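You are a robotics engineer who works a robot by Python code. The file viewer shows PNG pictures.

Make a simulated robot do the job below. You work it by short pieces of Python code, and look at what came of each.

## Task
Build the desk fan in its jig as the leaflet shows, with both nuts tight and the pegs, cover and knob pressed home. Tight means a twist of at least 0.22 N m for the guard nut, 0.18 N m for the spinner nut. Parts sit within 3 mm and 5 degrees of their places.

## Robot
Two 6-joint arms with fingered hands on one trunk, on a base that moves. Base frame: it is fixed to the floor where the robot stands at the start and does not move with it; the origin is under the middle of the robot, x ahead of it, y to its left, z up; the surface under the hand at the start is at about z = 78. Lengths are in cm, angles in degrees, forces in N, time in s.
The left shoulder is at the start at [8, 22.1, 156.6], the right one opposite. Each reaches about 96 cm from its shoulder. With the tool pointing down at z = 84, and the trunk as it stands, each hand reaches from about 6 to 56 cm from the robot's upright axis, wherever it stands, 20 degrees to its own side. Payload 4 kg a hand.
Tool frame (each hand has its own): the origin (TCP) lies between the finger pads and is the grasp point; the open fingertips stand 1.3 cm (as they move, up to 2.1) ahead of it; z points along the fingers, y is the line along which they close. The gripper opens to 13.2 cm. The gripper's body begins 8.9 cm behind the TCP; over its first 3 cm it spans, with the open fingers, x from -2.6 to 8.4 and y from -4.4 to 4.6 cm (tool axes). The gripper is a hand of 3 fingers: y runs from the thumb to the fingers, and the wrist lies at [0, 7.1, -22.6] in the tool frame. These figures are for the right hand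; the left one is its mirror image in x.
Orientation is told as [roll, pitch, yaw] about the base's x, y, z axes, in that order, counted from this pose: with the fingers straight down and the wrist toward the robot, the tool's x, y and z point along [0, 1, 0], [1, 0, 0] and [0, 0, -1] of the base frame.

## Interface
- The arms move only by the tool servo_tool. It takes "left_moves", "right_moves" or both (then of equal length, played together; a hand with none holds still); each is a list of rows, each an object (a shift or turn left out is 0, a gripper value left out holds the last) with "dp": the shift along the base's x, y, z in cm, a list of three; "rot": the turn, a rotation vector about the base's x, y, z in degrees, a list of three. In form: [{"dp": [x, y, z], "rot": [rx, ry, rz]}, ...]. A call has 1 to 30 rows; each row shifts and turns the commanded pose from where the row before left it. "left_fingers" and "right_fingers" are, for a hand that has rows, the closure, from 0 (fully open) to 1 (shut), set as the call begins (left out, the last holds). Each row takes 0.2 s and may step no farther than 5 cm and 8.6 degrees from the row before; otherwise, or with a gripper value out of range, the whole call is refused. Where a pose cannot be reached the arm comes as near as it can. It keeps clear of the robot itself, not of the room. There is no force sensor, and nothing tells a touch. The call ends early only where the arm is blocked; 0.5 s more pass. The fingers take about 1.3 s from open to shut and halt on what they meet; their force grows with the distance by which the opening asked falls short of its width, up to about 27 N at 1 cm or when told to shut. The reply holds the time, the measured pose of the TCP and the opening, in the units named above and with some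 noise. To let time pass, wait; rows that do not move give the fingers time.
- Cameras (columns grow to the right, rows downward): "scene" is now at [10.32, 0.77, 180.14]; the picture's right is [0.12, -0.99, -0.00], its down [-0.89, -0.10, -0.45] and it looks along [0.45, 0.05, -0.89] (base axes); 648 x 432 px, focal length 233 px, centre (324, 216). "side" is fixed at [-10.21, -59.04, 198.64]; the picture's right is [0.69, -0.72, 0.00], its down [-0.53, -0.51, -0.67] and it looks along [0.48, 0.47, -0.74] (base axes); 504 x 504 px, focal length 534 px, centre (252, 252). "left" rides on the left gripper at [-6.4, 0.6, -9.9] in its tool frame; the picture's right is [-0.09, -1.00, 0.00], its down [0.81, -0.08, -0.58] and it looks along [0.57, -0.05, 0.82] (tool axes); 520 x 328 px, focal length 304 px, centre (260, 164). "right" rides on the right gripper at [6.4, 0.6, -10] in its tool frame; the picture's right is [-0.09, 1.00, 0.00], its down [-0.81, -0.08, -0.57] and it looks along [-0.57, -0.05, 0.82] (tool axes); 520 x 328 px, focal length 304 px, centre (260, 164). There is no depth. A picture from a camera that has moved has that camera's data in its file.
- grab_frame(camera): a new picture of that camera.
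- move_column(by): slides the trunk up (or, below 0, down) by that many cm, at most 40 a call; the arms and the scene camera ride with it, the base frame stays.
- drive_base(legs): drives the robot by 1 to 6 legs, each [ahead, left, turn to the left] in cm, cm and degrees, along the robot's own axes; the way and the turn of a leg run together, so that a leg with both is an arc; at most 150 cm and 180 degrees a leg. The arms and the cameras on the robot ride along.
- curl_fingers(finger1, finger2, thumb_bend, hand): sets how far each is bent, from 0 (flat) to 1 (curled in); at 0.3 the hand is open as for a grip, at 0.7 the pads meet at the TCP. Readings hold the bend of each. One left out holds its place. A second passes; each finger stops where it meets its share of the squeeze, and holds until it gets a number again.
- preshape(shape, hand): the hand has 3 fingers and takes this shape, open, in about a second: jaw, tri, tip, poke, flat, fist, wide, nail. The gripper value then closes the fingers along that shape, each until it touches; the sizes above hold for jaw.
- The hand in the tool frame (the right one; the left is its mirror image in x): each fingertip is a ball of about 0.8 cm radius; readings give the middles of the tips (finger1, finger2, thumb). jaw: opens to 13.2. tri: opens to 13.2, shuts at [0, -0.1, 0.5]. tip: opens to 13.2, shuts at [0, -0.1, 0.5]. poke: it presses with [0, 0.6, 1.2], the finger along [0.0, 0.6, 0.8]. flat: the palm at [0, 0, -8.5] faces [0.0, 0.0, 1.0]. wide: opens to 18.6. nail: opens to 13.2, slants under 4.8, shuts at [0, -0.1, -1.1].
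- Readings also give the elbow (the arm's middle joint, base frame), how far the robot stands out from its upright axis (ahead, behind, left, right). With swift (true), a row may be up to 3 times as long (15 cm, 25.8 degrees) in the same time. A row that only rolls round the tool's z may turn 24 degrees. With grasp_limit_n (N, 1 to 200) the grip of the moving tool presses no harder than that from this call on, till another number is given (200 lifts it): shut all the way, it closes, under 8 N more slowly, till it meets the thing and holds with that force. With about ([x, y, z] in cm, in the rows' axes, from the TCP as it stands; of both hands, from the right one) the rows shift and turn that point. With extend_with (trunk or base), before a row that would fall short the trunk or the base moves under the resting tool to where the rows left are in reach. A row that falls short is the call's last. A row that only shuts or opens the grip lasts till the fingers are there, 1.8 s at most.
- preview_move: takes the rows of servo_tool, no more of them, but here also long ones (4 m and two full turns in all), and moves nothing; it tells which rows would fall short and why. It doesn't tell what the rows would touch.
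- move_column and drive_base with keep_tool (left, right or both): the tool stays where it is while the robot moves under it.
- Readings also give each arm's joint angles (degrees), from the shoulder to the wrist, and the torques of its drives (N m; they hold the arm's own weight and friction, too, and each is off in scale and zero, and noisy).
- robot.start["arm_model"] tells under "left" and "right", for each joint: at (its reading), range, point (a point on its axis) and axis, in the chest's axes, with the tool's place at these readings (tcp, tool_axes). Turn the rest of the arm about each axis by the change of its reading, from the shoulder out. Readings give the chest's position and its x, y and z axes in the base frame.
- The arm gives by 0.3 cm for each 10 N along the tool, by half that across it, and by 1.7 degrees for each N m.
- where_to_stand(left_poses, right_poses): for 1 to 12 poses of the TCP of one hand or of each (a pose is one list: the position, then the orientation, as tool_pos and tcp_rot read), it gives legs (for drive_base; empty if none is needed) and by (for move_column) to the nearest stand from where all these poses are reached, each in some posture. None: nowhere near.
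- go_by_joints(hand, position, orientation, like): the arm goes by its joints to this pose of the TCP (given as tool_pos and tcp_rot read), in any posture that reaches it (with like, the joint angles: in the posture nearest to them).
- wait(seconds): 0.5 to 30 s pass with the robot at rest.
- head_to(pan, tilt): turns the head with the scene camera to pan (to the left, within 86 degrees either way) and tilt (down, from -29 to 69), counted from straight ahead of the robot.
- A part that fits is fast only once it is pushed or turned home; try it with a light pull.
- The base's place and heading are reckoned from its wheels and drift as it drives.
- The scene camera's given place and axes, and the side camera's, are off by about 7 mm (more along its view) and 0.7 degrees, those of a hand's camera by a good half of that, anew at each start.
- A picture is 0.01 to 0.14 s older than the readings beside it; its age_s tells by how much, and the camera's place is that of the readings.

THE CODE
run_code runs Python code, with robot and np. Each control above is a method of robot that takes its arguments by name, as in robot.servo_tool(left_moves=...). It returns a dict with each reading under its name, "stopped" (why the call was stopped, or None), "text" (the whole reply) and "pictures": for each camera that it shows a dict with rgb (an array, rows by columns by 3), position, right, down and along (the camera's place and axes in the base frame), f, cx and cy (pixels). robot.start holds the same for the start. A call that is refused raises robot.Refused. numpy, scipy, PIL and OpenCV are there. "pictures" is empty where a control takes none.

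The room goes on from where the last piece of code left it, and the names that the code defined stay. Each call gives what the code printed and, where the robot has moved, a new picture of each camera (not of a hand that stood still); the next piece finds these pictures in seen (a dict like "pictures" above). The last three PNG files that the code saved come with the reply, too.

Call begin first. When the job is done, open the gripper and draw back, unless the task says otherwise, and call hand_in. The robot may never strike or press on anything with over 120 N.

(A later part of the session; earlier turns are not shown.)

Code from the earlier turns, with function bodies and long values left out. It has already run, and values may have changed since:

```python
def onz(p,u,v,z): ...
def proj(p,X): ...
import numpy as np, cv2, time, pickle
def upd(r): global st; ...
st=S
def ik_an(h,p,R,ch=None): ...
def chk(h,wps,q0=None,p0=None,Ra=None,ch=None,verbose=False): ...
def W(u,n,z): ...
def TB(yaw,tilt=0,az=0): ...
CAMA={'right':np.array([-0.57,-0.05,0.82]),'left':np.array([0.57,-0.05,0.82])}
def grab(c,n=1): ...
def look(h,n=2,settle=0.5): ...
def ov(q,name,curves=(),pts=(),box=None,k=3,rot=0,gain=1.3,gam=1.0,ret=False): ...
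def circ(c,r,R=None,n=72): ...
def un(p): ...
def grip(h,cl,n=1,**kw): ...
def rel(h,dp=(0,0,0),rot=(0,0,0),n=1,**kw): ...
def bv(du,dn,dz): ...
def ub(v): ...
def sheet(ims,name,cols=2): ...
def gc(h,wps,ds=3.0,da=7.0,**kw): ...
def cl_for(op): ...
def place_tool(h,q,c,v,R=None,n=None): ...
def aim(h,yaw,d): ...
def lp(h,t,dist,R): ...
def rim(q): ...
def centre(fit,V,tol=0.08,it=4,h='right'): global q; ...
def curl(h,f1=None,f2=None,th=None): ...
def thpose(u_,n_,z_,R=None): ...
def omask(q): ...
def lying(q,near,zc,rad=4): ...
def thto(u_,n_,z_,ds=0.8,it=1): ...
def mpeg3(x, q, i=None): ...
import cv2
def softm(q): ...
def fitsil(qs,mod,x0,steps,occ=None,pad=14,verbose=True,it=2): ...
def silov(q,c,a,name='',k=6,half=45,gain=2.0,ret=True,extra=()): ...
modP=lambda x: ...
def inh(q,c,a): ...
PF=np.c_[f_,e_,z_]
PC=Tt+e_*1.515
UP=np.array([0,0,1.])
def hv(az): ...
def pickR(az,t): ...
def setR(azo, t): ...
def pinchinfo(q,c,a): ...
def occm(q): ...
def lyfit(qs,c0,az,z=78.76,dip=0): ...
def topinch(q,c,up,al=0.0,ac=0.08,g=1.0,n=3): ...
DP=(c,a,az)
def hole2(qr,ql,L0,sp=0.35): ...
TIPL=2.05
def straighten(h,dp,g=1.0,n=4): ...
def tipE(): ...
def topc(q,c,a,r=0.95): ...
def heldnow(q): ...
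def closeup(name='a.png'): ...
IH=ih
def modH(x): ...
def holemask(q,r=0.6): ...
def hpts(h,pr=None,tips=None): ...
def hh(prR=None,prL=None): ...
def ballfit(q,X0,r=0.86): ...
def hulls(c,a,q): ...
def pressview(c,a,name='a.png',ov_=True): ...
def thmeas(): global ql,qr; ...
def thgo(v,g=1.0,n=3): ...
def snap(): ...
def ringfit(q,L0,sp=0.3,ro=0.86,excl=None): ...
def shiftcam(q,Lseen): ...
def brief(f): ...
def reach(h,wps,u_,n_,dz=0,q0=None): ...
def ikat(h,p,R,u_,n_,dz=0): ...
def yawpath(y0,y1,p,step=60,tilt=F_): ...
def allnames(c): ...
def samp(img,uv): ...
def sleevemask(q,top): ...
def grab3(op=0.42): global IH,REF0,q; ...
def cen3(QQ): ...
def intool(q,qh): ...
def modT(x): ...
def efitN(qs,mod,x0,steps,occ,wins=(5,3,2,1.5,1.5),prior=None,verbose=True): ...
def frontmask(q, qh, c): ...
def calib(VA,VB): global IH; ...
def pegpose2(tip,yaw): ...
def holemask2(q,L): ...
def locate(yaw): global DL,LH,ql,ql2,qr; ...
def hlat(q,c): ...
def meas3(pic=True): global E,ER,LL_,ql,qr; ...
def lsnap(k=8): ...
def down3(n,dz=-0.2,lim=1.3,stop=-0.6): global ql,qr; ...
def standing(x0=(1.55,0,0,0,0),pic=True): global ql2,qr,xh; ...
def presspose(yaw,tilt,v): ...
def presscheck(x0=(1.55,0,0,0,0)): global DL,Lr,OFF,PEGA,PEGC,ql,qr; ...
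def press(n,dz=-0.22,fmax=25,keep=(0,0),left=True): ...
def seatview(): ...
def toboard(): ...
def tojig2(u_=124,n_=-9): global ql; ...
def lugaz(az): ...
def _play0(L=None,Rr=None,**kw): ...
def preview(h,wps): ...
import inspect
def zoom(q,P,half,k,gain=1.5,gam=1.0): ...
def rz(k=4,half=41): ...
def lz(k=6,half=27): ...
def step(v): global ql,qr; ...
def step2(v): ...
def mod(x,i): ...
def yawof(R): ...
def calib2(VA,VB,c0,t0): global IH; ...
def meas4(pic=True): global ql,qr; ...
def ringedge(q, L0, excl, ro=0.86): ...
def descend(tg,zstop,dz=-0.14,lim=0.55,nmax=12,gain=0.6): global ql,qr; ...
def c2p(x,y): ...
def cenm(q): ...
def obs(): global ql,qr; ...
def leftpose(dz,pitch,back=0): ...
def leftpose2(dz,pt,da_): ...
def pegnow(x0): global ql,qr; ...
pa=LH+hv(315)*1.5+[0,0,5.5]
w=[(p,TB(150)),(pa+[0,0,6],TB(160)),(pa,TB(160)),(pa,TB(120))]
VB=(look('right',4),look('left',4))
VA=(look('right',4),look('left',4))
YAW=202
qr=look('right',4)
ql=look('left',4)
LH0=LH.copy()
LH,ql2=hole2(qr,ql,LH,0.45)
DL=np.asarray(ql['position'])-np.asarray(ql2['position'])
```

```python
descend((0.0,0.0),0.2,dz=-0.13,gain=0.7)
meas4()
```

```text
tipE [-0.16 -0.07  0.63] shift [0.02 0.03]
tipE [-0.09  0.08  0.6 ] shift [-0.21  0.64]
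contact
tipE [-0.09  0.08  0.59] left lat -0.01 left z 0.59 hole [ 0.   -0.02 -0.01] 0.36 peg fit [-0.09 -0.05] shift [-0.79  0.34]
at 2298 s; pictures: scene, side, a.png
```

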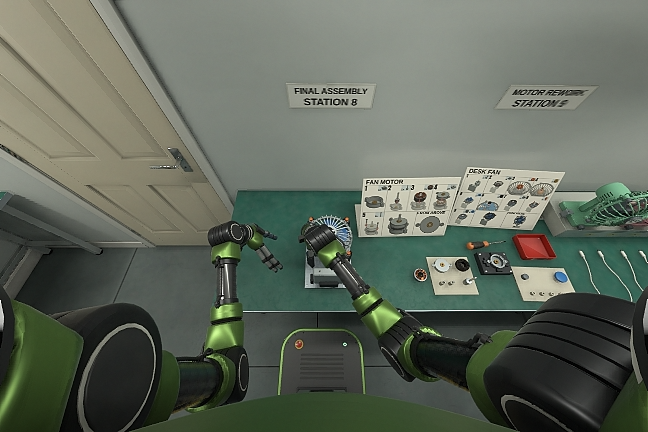

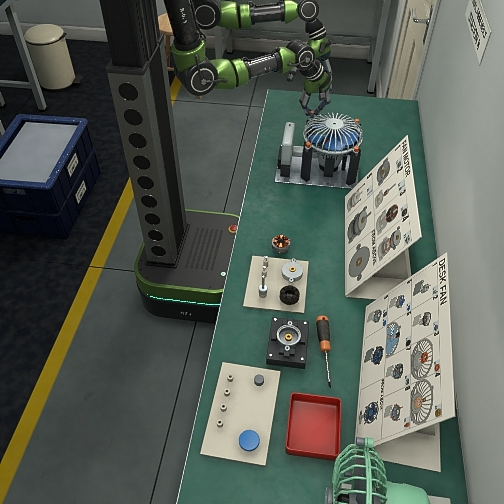

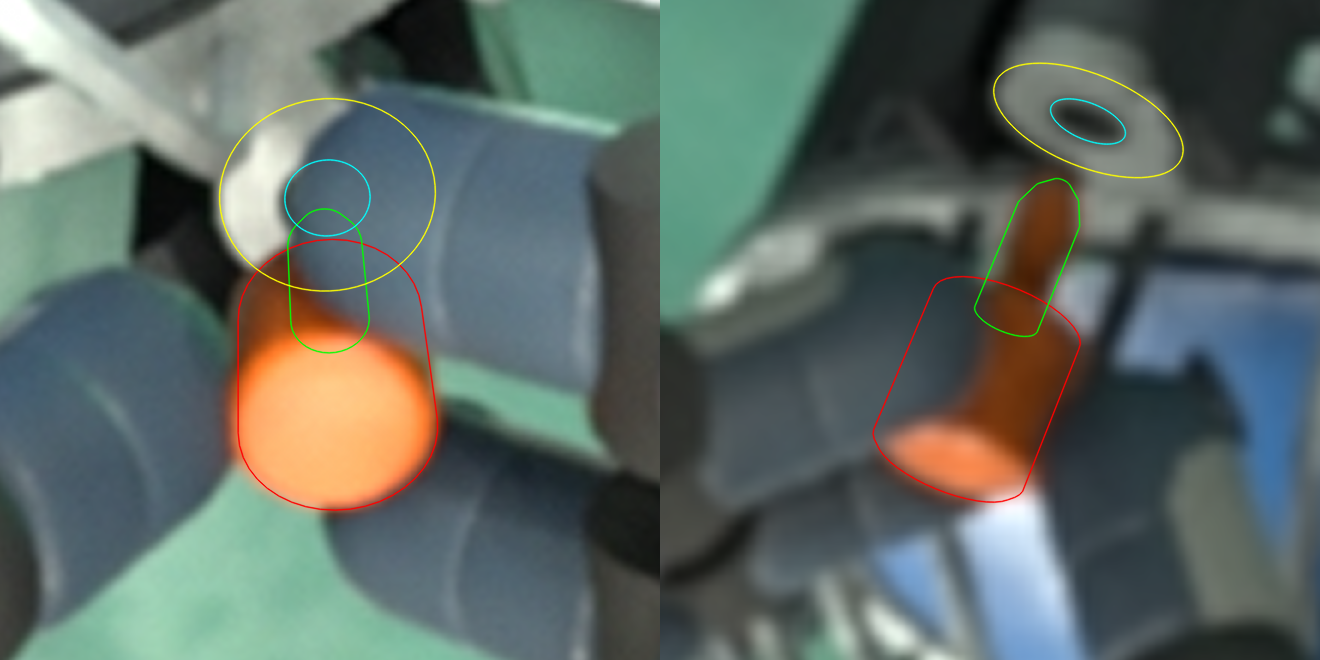

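```python
REF0=topc(qr,*heldnow(qr))
descend((0.0,0.02),0.2,dz=-0.13,gain=0.4,lim=1.2)
meas4(); print(np.round(qr['tips'],2))
```

```text
tipE [-0.09  0.01  0.46] shift [ 1.01 -0.32]
tipE [-0.03  0.06  0.15] shift [1.12 0.26]
tipE [-0.02  0.07  0.15] left lat 0.09 left z 0.16 hole [-0.01 -0.    0.02] 0.45 peg fit [0.01 0.04] shift [1.16 0.25]
[[ 1.15  0.86  0.47]
 [-1.14  0.96  0.49]
 [-0.03 -1.06  0.31]]
at 2301 s; pictures: scene, right, side, a.png
```

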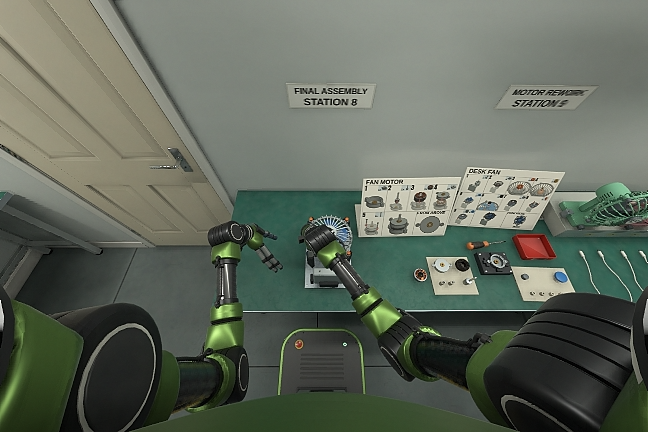

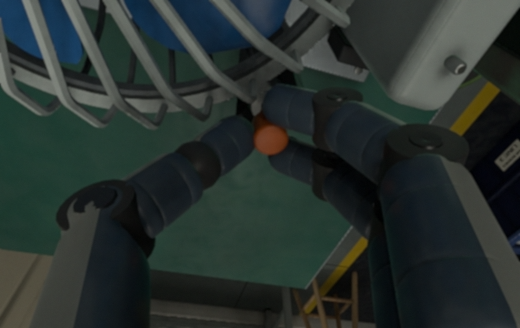

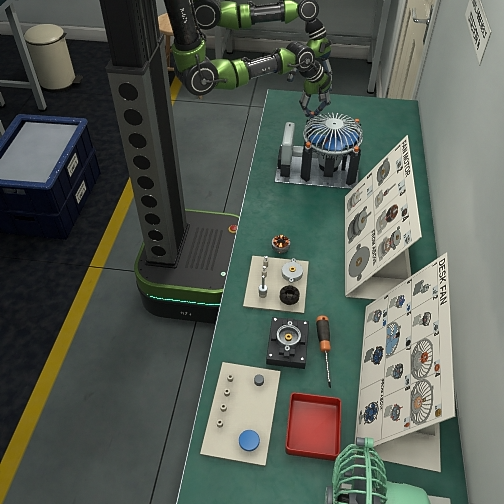

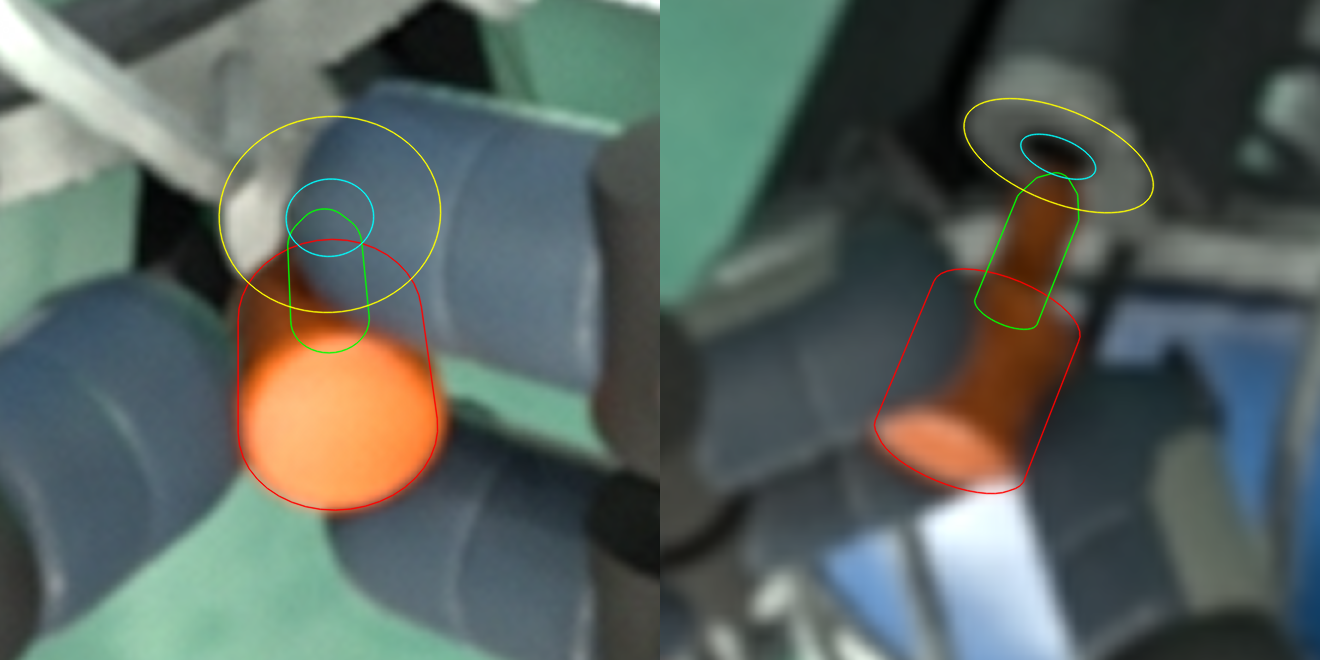

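```python
REF0=topc(qr,*heldnow(qr))
rel('right',dp=bv(0.0,-0.08,-0.15),n=2)
meas4(); print(np.round(qr['tips'],2))
```

```text
tipE [0.01 0.05 0.07] left lat -0.06 left z 0.05 hole [0. 0. 0.] 0.15 peg fit [-0.09 -0.06] shift [0.05 0.01]
[[ 1.15  0.86  0.47]
 [-1.14  0.96  0.49]
 [-0.03 -1.06  0.31]]
at 2303 s; pictures: scene, side, a.png
```

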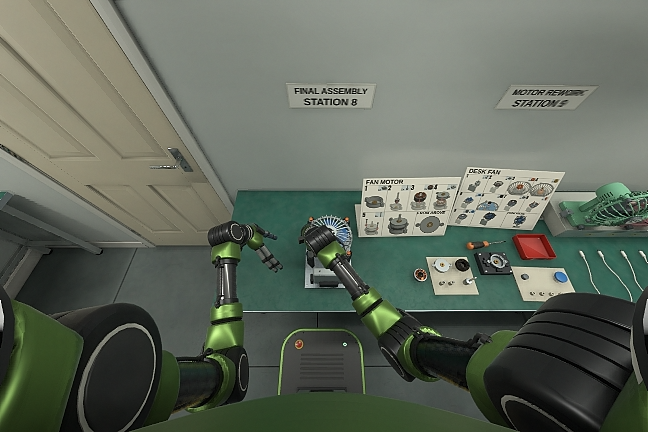

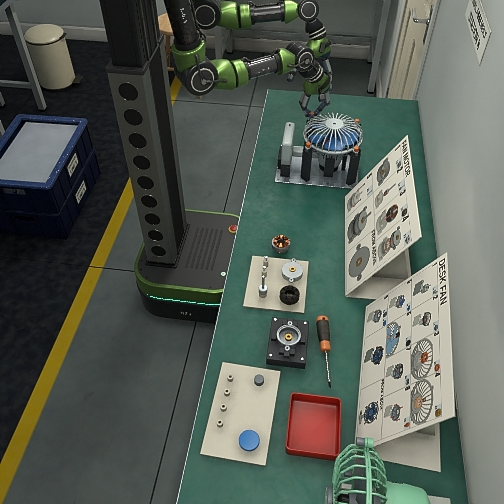

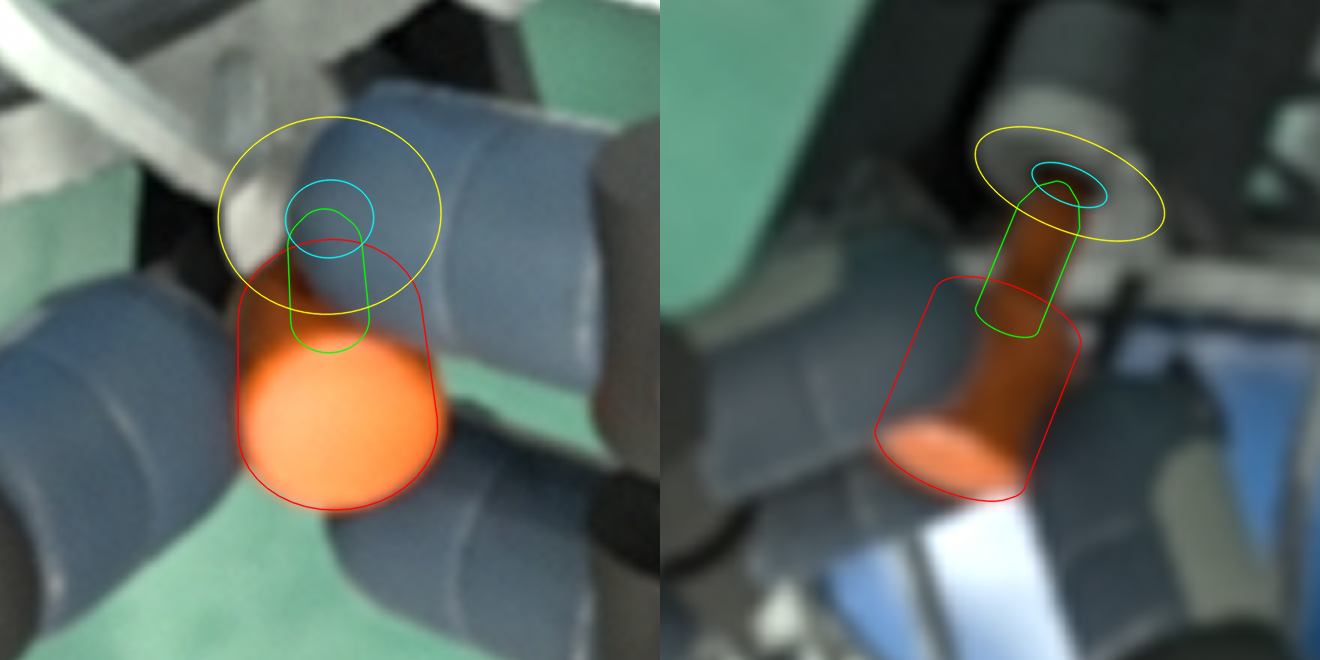

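```python
meas4(False); meas4()
```

```text
tipE [-0.03 -0.04  0.06] left lat -0.05 left z 0.05 hole [0. 0. 0.] 0.15 peg fit [-0.01 -0.02] shift [-0.52 -0.07]
tipE [-0.03 -0.04  0.06] left lat -0.05 left z 0.05 hole [0. 0. 0.] 0.15 peg fit [-0.01 -0.01] shift [-0.49 -0.05]
at 2305 s; pictures: scene, side, a.png
```

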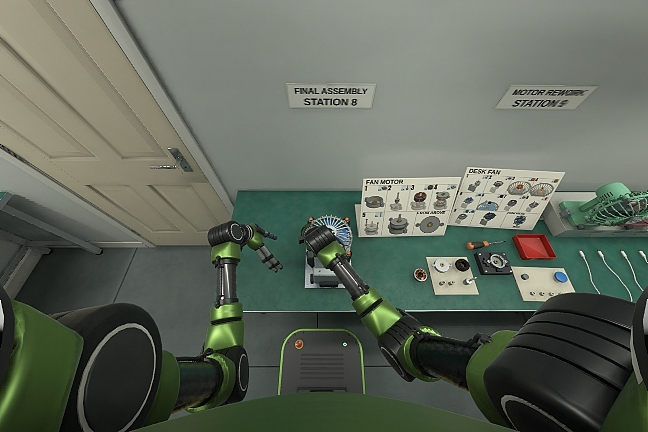

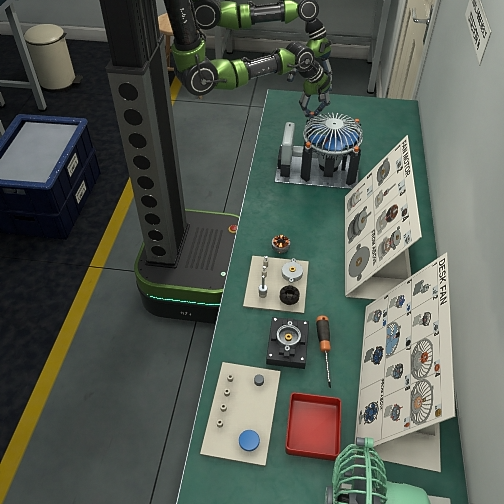

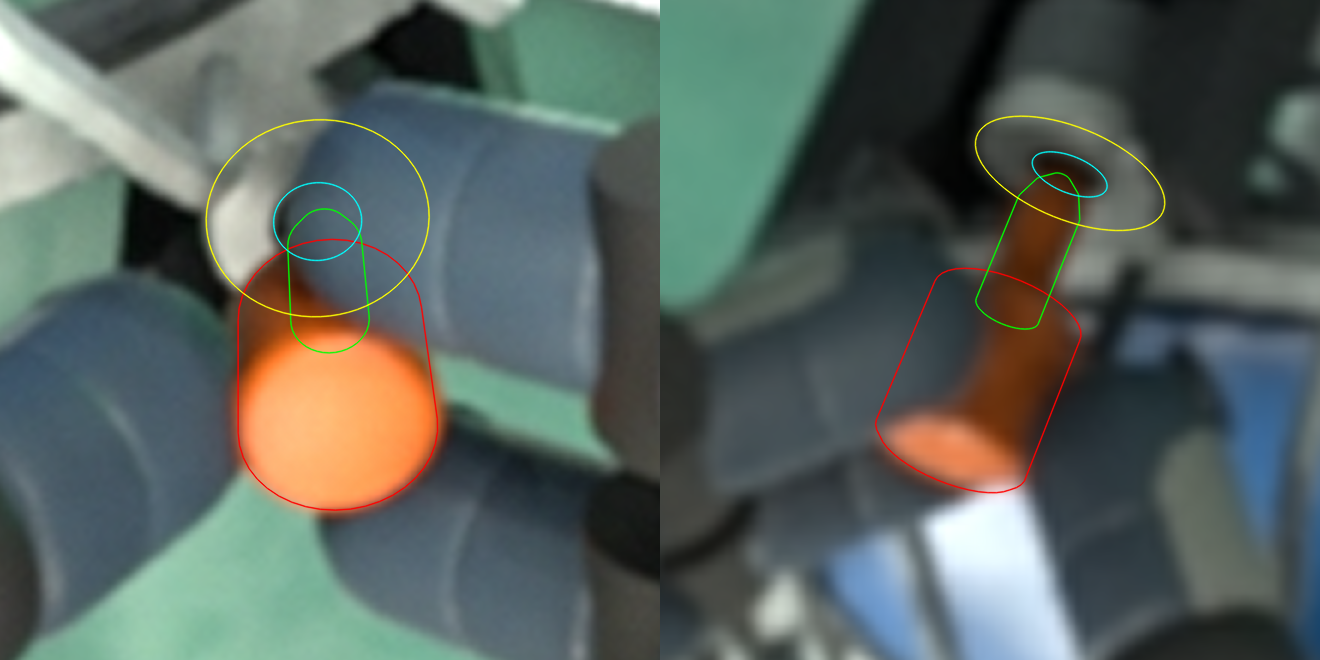

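```python
REF0=topc(qr,*heldnow(qr))
def lz2(): return zoom(ql,LH+DL+[0,0,1.0],27,6,1.6,0.8)
ims=[]
for i in range(4):
    e=-tipE()
    rel('right',dp=np.r_[np.clip(0.35*e[:2],-0.05,0.05),-0.18],n=2); upd(robot.wait(seconds=0.5))
    ql=look('left',3); qr=look('right',3); d=topc(qr,*heldnow(qr))-REF0
    print('tipE',ub(tipE()),'shift',np.round(d,2)); ims.append(np.concatenate([rz(),cv2.resize(lz2(),(328,328))],0))
    if d[1]>1.0 or abs(d[0])>2 or tipE()[2]<-0.55: break
sheet(ims,'a.png',4)
```

```text
tipE [ 0.04 -0.09 -0.05] shift [-0.08 -0.02]
tipE [ 0.05  0.1  -0.21] shift [-0.07 -0.03]
tipE [ 0.04  0.01 -0.4 ] shift [3.03 1.99]
at 2311 s; pictures: scene, right, side, a.png
```

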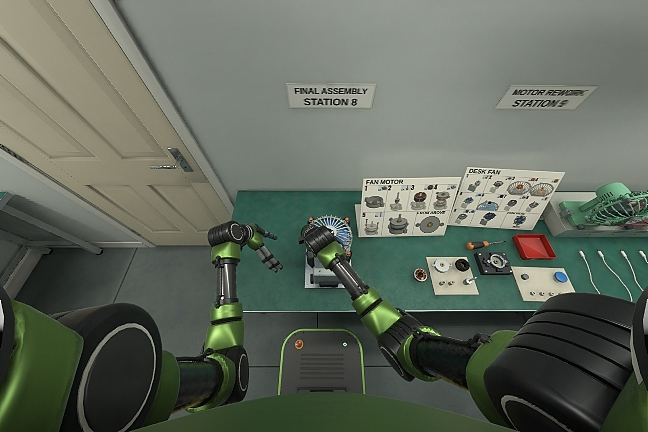

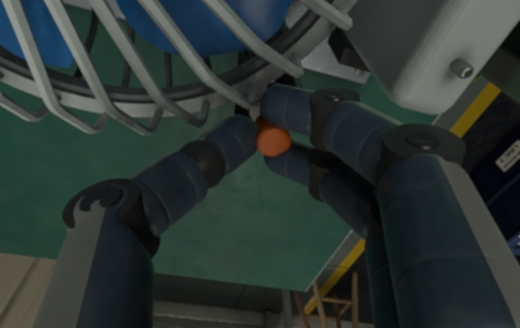

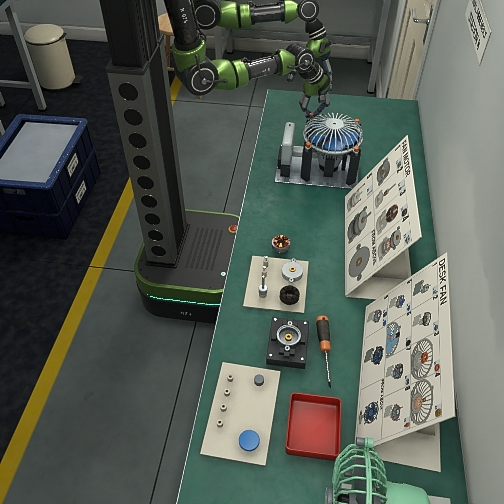

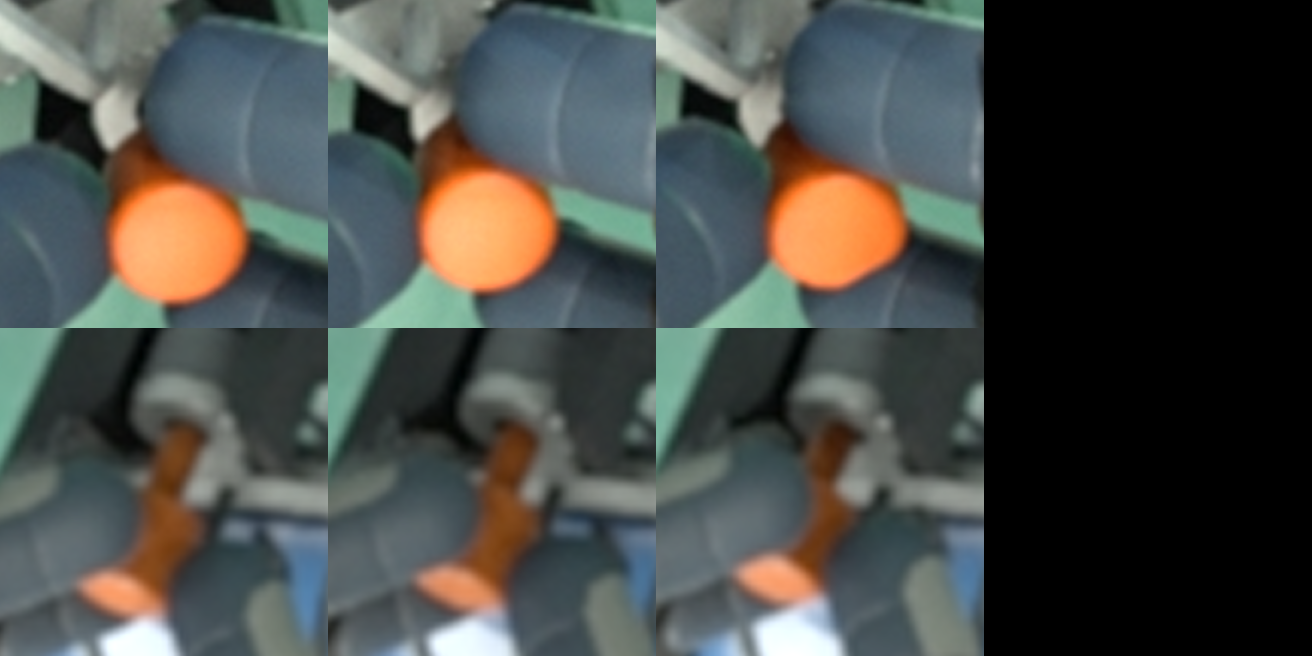

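```python
grip('right',cl_for(0.95),5,grasp_limit_n=20)
qr=look('right',4); ql=look('left',5)
print(ub(tipE()),topc(qr,*heldnow(qr))-REF0)
def fit4(x0=(1.7,0,0,0,0),pic=True):
    q1=qr; ql_=dict(ql); ql_['position']=np.asarray(ql['position'])-DL
    x=efitN([q1,ql_],lambda x,i:modH(x),x0,[0.1,0.06,0.06,0.05,0.05],[frontmask(q1,q1,LH+[0,0,1.5])&holemask(q1,0.42),frontmask(ql_,q1,LH+[0,0,1.5])&holemask2(ql_,LH)],wins=(6,4,2.5,2,1.5),prior=[0,0,0,1,1])
    c,a=modH(x); print(np.round(x,2),'lean %.1f'%np.degrees(np.arccos(-a[2])),'tip-hole',ub(c+TIPL*a-LH),'top',ub(c-0.7*a-LH))
    if pic: sheet([silov(q1,c,a,half=41,k=8,gain=2.2,extra=[circ(LH,0.86),circ(LH,0.34)]),silov(ql_,c,a,half=27,k=12,gain=1.7,extra=[circ(LH,0.86),circ(LH,0.34)])],'a.png',2)
    return c,a
c,a=fit4()
```

```text
grip 0.928 open 0.9 [[1.22, 1.17, 0.57], [-1.21, 1.19, 0.46], [-0.02, -1.4, 0.44]] [0.67, 0.67, 0.67]
[ 0.05  0.01 -0.41] [10.57  1.33]
efit n [55, 42] mad 0.47 px
[ 1.99  0.15 -0.12 -0.    0.03] lean 10.6 tip-hole [ 0.02 -0.02 -0.26] top [-0.12 -0.5   2.44]
at 2314 s; pictures: scene, right, side, a.png
```

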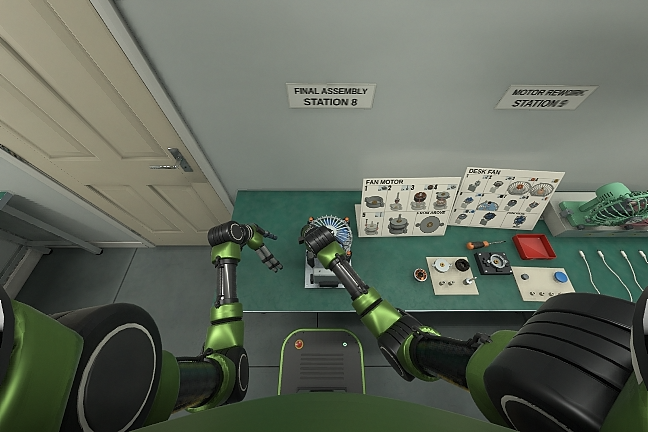

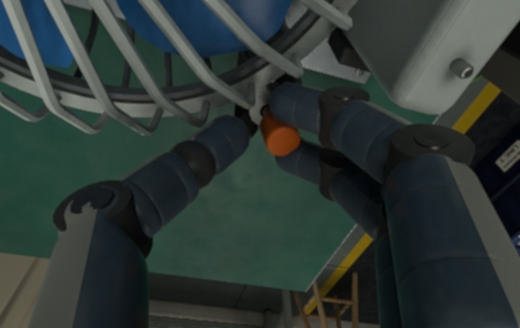

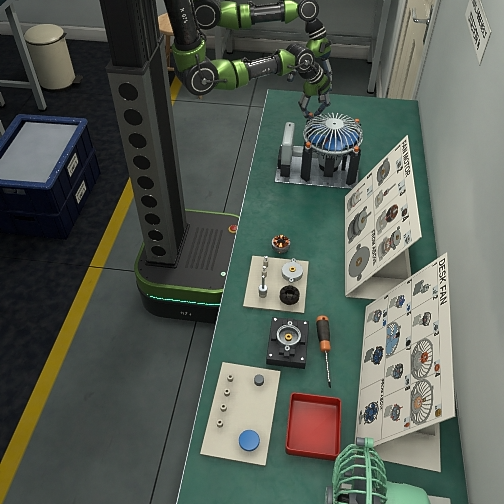

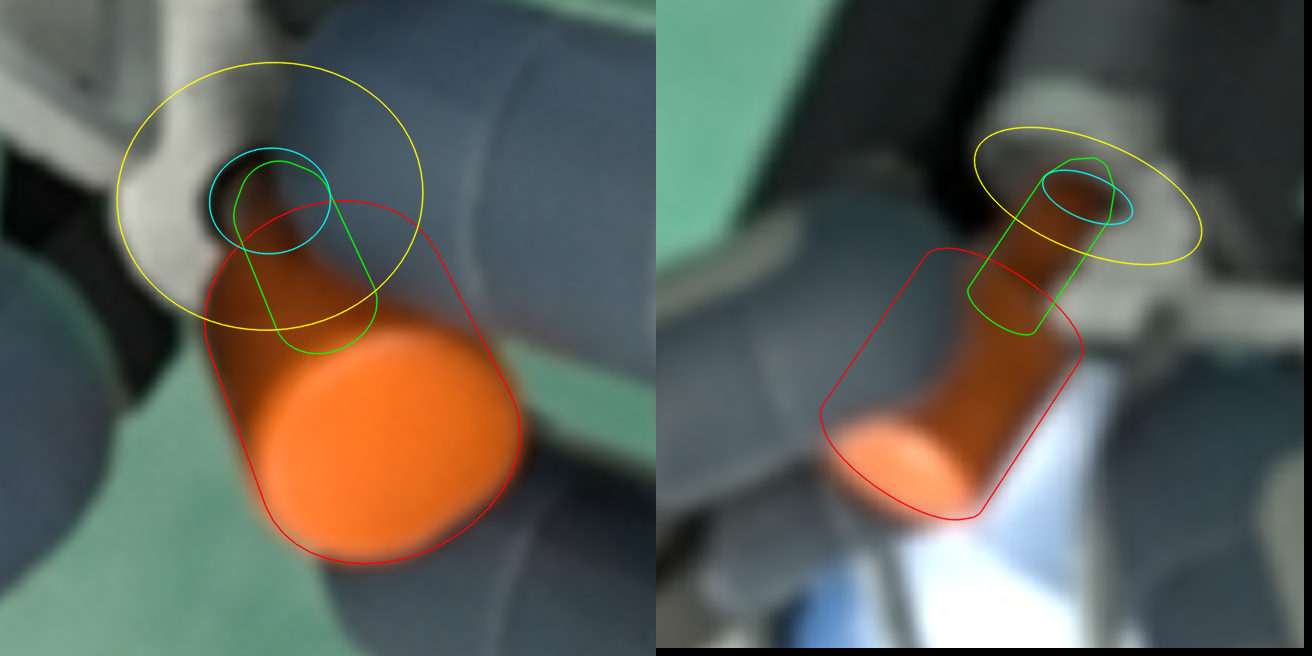

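```python
rel('right',dp=bv(0.1,0.42,0.1),n=4); upd(robot.wait(seconds=0.5))
qr=look('right',3); ql=look('left',4); c,a=fit4((2.0,0,0,0,0),False); A=[zoom(qr,LH+[0,0,1.2],41,5,2.2),zoom(ql,LH+DL+[0,0,1.0],27,8,1.6,0.8)[:410,:410]]
grip('right',cl_for(1.6),5)
qr=look('right',3); ql=look('left',4); c,a=fit4((2.0,a[0],a[1],0,0),False); A+=[zoom(qr,LH+[0,0,1.2],41,5,2.2),zoom(ql,LH+DL+[0,0,1.0],27,8,1.6,0.8)[:410,:410]]
sheet(A,'a.png',2)
```

```text
efit n [55, 43] mad 0.44 px
[ 2.02 -0.2   0.13 -0.04  0.01] lean 13.2 tip-hole [-0.03 -0.04 -0.23] top [0.2  0.55 2.45]
grip 0.879 open 1.65 [[1.21, 1.58, 0.63], [-1.17, 1.61, 0.55], [-0.02, -1.7, 0.42]] [0.65, 0.65, 0.65]
efit n [0, 18] mad 0.31 px
[ 2.28 -0.06  0.13  0.   -0.  ] lean 8.3 tip-hole [-0.01  0.03  0.02] top [-0.09  0.42  2.75]
at 2319 s; pictures: scene, right, side, a.png
```

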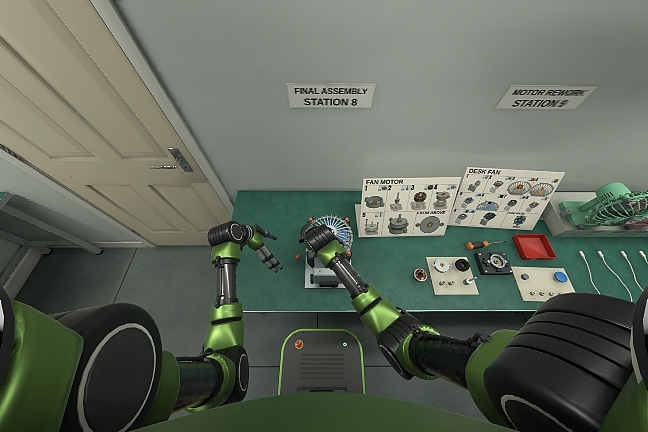

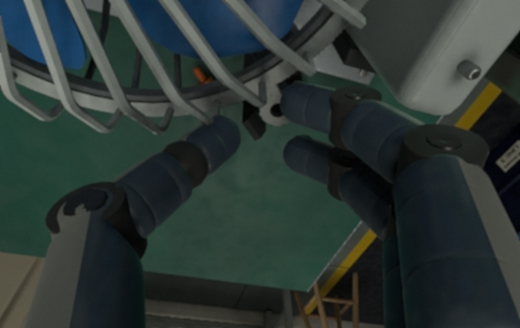

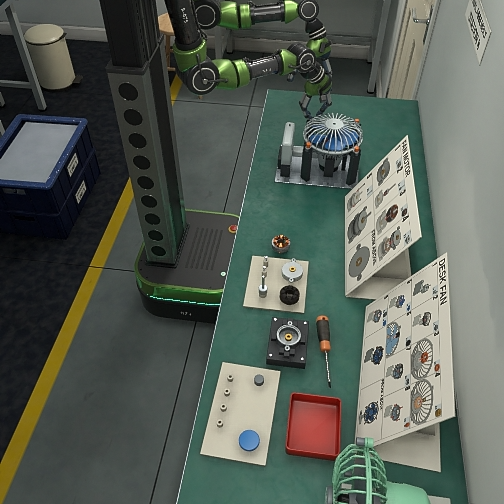

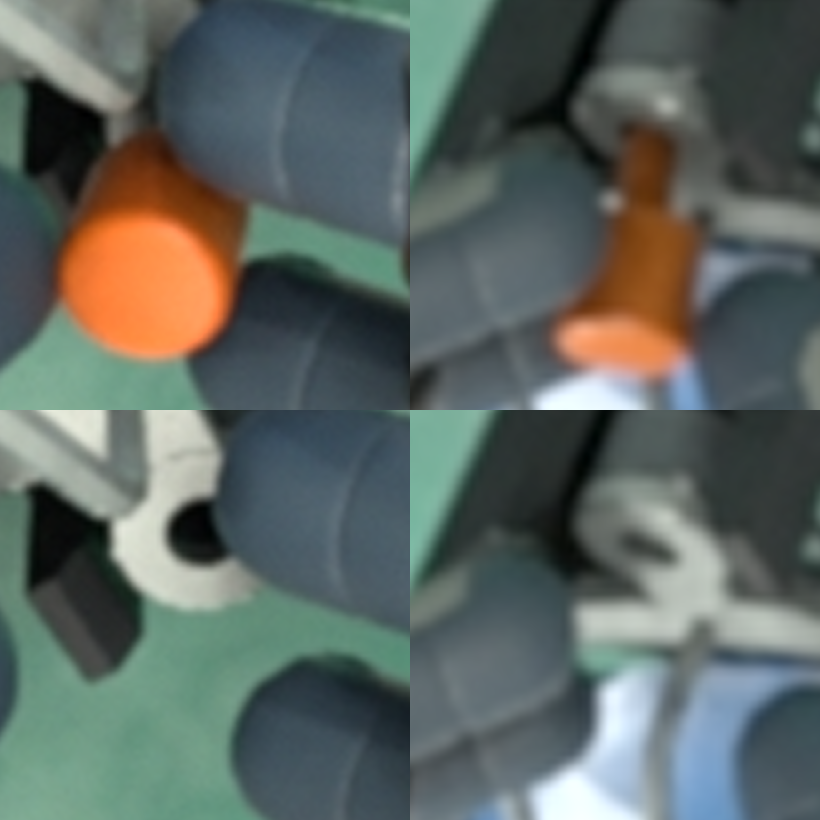

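```python
rel('right',dp=[0,0,8],n=4)
import types
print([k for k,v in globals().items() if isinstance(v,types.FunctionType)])
ql=look('left',3); qs_=grab('scene') if False else None
sc=seen['scene']; P0=onz(sc,297,257,78.7); print(un(P0))
ov(ql,'a.png',k=2,gain=1.3)
```

```text
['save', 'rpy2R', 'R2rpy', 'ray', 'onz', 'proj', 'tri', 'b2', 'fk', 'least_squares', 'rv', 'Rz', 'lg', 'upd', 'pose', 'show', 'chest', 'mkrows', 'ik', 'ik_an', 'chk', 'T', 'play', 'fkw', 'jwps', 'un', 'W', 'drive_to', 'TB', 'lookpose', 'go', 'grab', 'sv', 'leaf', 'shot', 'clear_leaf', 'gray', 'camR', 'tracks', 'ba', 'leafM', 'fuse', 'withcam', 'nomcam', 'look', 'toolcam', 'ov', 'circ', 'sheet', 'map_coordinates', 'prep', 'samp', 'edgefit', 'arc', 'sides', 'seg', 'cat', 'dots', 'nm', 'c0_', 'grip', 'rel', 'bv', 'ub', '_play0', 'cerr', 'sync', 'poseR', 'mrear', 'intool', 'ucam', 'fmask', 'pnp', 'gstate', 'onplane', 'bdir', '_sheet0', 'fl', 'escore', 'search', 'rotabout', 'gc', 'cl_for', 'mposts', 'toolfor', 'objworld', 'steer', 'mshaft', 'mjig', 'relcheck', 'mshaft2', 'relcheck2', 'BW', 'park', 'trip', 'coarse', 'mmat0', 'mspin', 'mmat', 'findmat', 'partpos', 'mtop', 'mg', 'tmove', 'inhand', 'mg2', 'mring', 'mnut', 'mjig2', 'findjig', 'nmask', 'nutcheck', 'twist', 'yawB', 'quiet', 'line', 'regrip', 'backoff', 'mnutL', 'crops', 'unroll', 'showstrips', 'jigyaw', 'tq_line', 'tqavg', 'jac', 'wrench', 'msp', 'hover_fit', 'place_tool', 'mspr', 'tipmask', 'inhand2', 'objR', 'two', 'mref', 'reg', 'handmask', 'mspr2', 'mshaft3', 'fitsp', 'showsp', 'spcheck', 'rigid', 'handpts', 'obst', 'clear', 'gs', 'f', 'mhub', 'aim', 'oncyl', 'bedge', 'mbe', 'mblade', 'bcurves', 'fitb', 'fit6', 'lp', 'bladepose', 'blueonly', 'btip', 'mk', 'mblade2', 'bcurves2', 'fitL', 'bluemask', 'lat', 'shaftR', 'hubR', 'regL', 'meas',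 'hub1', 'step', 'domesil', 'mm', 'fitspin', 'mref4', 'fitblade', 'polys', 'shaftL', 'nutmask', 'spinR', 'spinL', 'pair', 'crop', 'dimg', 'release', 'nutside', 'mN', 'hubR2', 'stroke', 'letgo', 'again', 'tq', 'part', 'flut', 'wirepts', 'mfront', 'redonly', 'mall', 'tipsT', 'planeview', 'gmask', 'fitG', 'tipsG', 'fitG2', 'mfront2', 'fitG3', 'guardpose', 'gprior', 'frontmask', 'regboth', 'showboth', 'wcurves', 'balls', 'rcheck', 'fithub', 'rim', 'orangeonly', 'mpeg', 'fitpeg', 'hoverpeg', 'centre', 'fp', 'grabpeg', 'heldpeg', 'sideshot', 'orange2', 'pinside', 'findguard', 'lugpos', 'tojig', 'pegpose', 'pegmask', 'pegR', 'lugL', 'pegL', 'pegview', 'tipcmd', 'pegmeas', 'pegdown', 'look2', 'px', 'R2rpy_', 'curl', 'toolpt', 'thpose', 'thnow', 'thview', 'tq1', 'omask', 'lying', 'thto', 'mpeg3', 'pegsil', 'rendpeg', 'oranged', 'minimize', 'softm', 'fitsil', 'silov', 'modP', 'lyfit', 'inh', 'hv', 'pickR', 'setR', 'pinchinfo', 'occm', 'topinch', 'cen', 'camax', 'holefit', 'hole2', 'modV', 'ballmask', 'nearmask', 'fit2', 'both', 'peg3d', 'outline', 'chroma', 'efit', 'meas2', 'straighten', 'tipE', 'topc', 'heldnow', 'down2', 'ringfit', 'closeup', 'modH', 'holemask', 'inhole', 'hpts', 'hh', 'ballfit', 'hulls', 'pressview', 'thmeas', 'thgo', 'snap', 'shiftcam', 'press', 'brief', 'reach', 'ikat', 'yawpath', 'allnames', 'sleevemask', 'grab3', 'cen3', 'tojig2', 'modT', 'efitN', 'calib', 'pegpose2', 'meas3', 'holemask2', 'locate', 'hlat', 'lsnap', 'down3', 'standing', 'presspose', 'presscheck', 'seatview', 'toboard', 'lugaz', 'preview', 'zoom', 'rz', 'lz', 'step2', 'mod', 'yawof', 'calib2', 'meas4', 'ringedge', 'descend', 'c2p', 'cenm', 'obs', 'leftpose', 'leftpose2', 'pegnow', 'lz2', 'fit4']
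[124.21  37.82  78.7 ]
at 2321 s; pictures: scene, right, side, a.png
```

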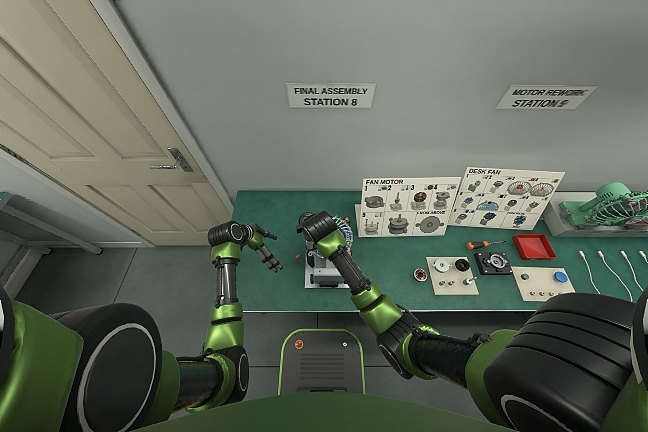

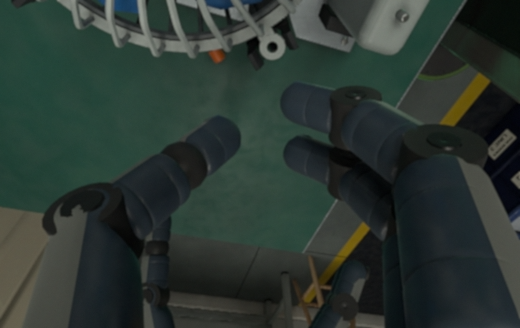

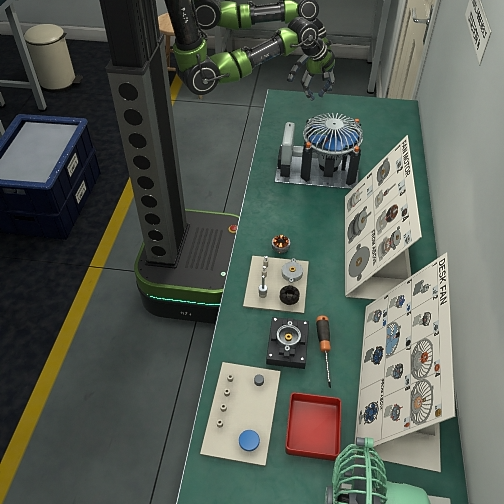

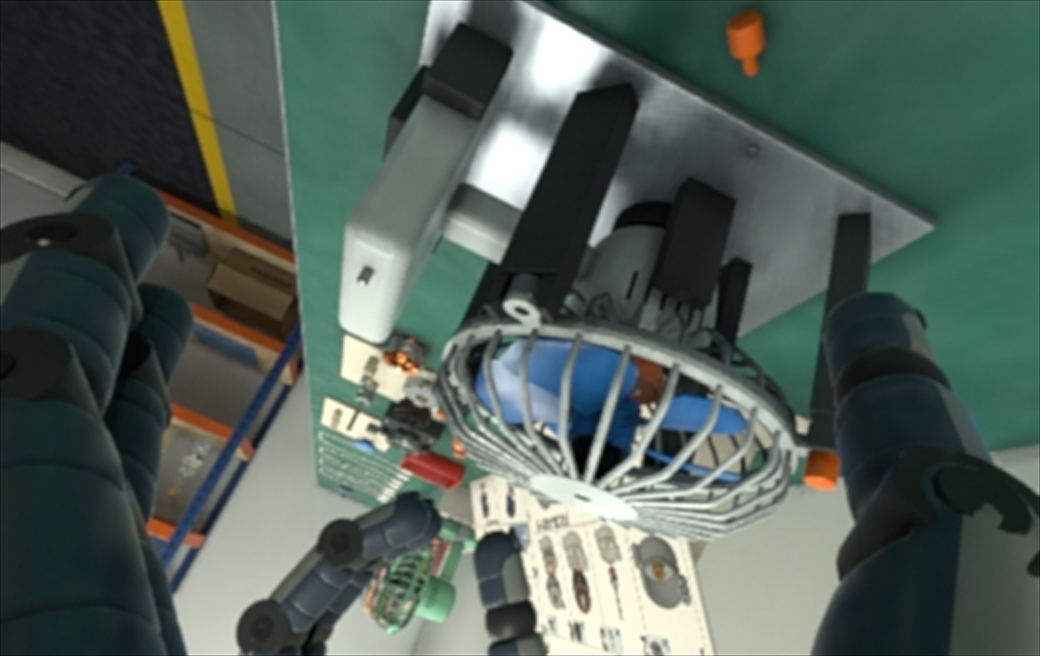

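```python
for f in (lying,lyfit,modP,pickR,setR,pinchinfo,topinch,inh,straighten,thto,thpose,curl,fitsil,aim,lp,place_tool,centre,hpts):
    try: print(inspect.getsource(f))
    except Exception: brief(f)
```

```text
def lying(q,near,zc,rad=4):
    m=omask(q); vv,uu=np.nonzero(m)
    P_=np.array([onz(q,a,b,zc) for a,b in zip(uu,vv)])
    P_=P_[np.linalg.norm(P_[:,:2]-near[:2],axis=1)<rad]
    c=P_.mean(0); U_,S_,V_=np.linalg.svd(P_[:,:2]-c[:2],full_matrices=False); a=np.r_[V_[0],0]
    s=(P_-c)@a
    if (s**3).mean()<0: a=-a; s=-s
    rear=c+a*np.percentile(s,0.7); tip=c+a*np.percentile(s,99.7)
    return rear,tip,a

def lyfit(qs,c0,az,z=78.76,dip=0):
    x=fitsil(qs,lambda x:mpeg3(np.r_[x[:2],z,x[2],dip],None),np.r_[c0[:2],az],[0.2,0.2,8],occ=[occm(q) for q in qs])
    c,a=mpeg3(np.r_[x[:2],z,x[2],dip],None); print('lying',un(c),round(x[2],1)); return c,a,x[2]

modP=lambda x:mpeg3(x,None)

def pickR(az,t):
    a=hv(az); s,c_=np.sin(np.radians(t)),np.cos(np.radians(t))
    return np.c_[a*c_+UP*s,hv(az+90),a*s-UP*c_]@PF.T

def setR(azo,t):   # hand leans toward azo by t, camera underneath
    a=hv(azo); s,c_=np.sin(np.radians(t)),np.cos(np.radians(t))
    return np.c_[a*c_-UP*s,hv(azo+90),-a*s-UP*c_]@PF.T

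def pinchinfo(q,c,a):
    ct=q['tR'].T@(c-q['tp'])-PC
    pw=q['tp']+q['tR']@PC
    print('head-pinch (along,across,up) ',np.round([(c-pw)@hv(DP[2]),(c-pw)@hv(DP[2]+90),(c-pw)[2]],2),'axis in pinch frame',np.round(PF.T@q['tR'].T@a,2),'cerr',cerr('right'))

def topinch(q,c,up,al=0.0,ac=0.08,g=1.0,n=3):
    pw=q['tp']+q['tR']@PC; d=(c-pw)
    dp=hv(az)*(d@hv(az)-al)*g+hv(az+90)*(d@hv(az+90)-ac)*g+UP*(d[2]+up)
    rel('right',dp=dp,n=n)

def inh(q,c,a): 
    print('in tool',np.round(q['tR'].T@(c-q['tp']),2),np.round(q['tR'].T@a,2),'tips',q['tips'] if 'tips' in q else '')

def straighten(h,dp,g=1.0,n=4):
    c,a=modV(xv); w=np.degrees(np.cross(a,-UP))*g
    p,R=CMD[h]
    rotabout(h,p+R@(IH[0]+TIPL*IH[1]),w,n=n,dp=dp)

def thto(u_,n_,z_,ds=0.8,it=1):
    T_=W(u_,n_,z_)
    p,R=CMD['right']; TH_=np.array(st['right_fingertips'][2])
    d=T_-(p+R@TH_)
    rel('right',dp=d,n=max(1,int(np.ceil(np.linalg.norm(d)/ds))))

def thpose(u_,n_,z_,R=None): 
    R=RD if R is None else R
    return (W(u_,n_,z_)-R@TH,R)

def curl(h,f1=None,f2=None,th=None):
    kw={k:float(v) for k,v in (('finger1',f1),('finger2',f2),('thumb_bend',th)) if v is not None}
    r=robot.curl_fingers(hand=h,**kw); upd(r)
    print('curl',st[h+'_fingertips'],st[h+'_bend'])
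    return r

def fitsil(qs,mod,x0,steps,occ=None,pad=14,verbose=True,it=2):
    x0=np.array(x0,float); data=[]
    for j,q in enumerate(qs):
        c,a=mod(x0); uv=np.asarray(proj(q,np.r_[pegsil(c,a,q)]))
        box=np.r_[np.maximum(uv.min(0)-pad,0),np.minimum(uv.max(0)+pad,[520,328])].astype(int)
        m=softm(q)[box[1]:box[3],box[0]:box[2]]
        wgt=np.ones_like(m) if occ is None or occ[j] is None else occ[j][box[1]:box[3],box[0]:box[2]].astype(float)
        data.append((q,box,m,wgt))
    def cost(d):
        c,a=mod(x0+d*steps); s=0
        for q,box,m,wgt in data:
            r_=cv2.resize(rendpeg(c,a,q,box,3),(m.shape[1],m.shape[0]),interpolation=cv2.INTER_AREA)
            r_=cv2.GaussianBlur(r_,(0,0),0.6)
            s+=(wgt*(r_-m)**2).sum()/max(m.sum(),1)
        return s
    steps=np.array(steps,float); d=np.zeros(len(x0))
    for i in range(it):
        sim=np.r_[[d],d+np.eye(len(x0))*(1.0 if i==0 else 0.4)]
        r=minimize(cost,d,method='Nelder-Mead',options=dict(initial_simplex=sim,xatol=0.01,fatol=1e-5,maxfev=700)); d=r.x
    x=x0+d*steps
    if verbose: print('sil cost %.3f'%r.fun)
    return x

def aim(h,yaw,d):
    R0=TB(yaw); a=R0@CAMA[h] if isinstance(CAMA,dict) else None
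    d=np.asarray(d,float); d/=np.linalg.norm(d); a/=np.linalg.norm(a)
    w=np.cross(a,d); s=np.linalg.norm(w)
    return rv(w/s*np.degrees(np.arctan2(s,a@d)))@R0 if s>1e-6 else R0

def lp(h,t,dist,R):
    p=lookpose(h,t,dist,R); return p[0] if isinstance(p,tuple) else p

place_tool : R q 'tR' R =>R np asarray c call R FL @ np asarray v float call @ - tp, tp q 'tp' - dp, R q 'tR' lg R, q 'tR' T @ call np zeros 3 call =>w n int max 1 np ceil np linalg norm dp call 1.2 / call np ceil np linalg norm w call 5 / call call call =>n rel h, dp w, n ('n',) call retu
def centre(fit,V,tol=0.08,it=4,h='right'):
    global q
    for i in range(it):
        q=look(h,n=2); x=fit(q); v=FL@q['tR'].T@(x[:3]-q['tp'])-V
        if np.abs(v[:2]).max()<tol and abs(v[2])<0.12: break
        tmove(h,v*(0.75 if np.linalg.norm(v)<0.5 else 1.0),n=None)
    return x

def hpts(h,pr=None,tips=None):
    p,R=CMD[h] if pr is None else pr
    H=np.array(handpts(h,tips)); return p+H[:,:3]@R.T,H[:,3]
at 2321 s; pictures: none, as the robot has not moved
```

```python
print('PF',np.round(PF,3),'PC',PC,'DP',DP)
print(st['left_fingertips'],st['left_shape'],st['right_shape'],CAMA)
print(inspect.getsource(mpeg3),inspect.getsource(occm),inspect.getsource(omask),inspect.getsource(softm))
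print(robot.start['arm_model']['left'].keys() if isinstance(robot.start['arm_model']['left'],dict) else type(robot.start['arm_model']['left']))
rear,tip,a=lying(ql,W(124,38,78.7),78.76); print(un(rear),un(tip),np.degrees(np.arctan2(ub(a)[1],ub(a)[0])))
```

```text
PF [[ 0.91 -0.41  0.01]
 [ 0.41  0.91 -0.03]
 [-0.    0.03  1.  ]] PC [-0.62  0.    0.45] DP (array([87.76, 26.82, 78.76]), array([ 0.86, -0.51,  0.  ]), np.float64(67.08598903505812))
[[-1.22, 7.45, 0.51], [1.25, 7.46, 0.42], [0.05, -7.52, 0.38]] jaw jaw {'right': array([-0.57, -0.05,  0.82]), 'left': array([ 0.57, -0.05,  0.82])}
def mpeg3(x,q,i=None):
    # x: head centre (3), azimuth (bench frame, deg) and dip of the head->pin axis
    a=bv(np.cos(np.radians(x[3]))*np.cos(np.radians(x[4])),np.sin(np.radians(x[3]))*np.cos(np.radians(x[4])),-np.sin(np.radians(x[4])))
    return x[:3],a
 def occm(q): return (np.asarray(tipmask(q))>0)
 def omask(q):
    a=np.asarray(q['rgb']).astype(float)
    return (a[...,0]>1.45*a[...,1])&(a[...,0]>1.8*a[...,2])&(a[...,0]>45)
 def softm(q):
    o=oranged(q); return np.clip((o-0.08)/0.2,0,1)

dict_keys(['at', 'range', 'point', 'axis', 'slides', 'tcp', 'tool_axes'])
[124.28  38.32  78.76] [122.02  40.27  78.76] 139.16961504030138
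at 2321 s; pictures: none, as the robot has not moved
```

```python
def pfL(fi):
    # left pinch frame: thumb against finger fi (2: far from the camera, 1: camera side)
    sx=1 if fi==2 else -1
    e2=np.array([0.41*sx,0.912,0.0]); e1=np.array([-0.912,0.41*sx,0.0])
    return np.c_[e1,e2,[0,0,1.]],np.array([0.6*sx,-0.03,0.47])
def pickL(az,t,PFl):
    a=hv(az); s,c_=np.sin(np.radians(t)),np.cos(np.radians(t))
    return np.c_[a*c_+UP*s,hv(az-90),a*s-UP*c_]@PFl.T
def setL(azo,t,PFl):
    a=hv(azo); s,c_=np.sin(np.radians(t)),np.cos(np.radians(t))
    return np.c_[a*c_-UP*s,hv(azo-90),-a*s-UP*c_]@PFl.T
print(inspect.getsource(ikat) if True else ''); 
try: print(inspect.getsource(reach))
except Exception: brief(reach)
brief(chk); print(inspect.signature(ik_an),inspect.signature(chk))
print(robot.start['arm_model']['left']['range'])
print(np.linalg.det(pickL(139,45,pfL(2)[0])))
```

```text
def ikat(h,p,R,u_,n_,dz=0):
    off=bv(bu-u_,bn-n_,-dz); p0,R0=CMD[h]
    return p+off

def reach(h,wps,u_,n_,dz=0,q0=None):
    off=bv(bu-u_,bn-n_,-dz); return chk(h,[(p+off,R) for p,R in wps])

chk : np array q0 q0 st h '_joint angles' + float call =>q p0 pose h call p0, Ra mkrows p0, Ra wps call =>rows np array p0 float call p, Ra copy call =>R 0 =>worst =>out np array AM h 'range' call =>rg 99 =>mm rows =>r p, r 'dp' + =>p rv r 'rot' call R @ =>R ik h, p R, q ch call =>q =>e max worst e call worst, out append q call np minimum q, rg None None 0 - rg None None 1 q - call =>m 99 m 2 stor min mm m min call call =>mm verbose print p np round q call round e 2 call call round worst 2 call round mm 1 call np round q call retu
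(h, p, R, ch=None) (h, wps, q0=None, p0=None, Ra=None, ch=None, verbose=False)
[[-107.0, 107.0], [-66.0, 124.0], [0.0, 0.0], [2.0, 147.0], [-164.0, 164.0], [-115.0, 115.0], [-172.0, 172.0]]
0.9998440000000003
at 2321 s; pictures: none, as the robot has not moved
```

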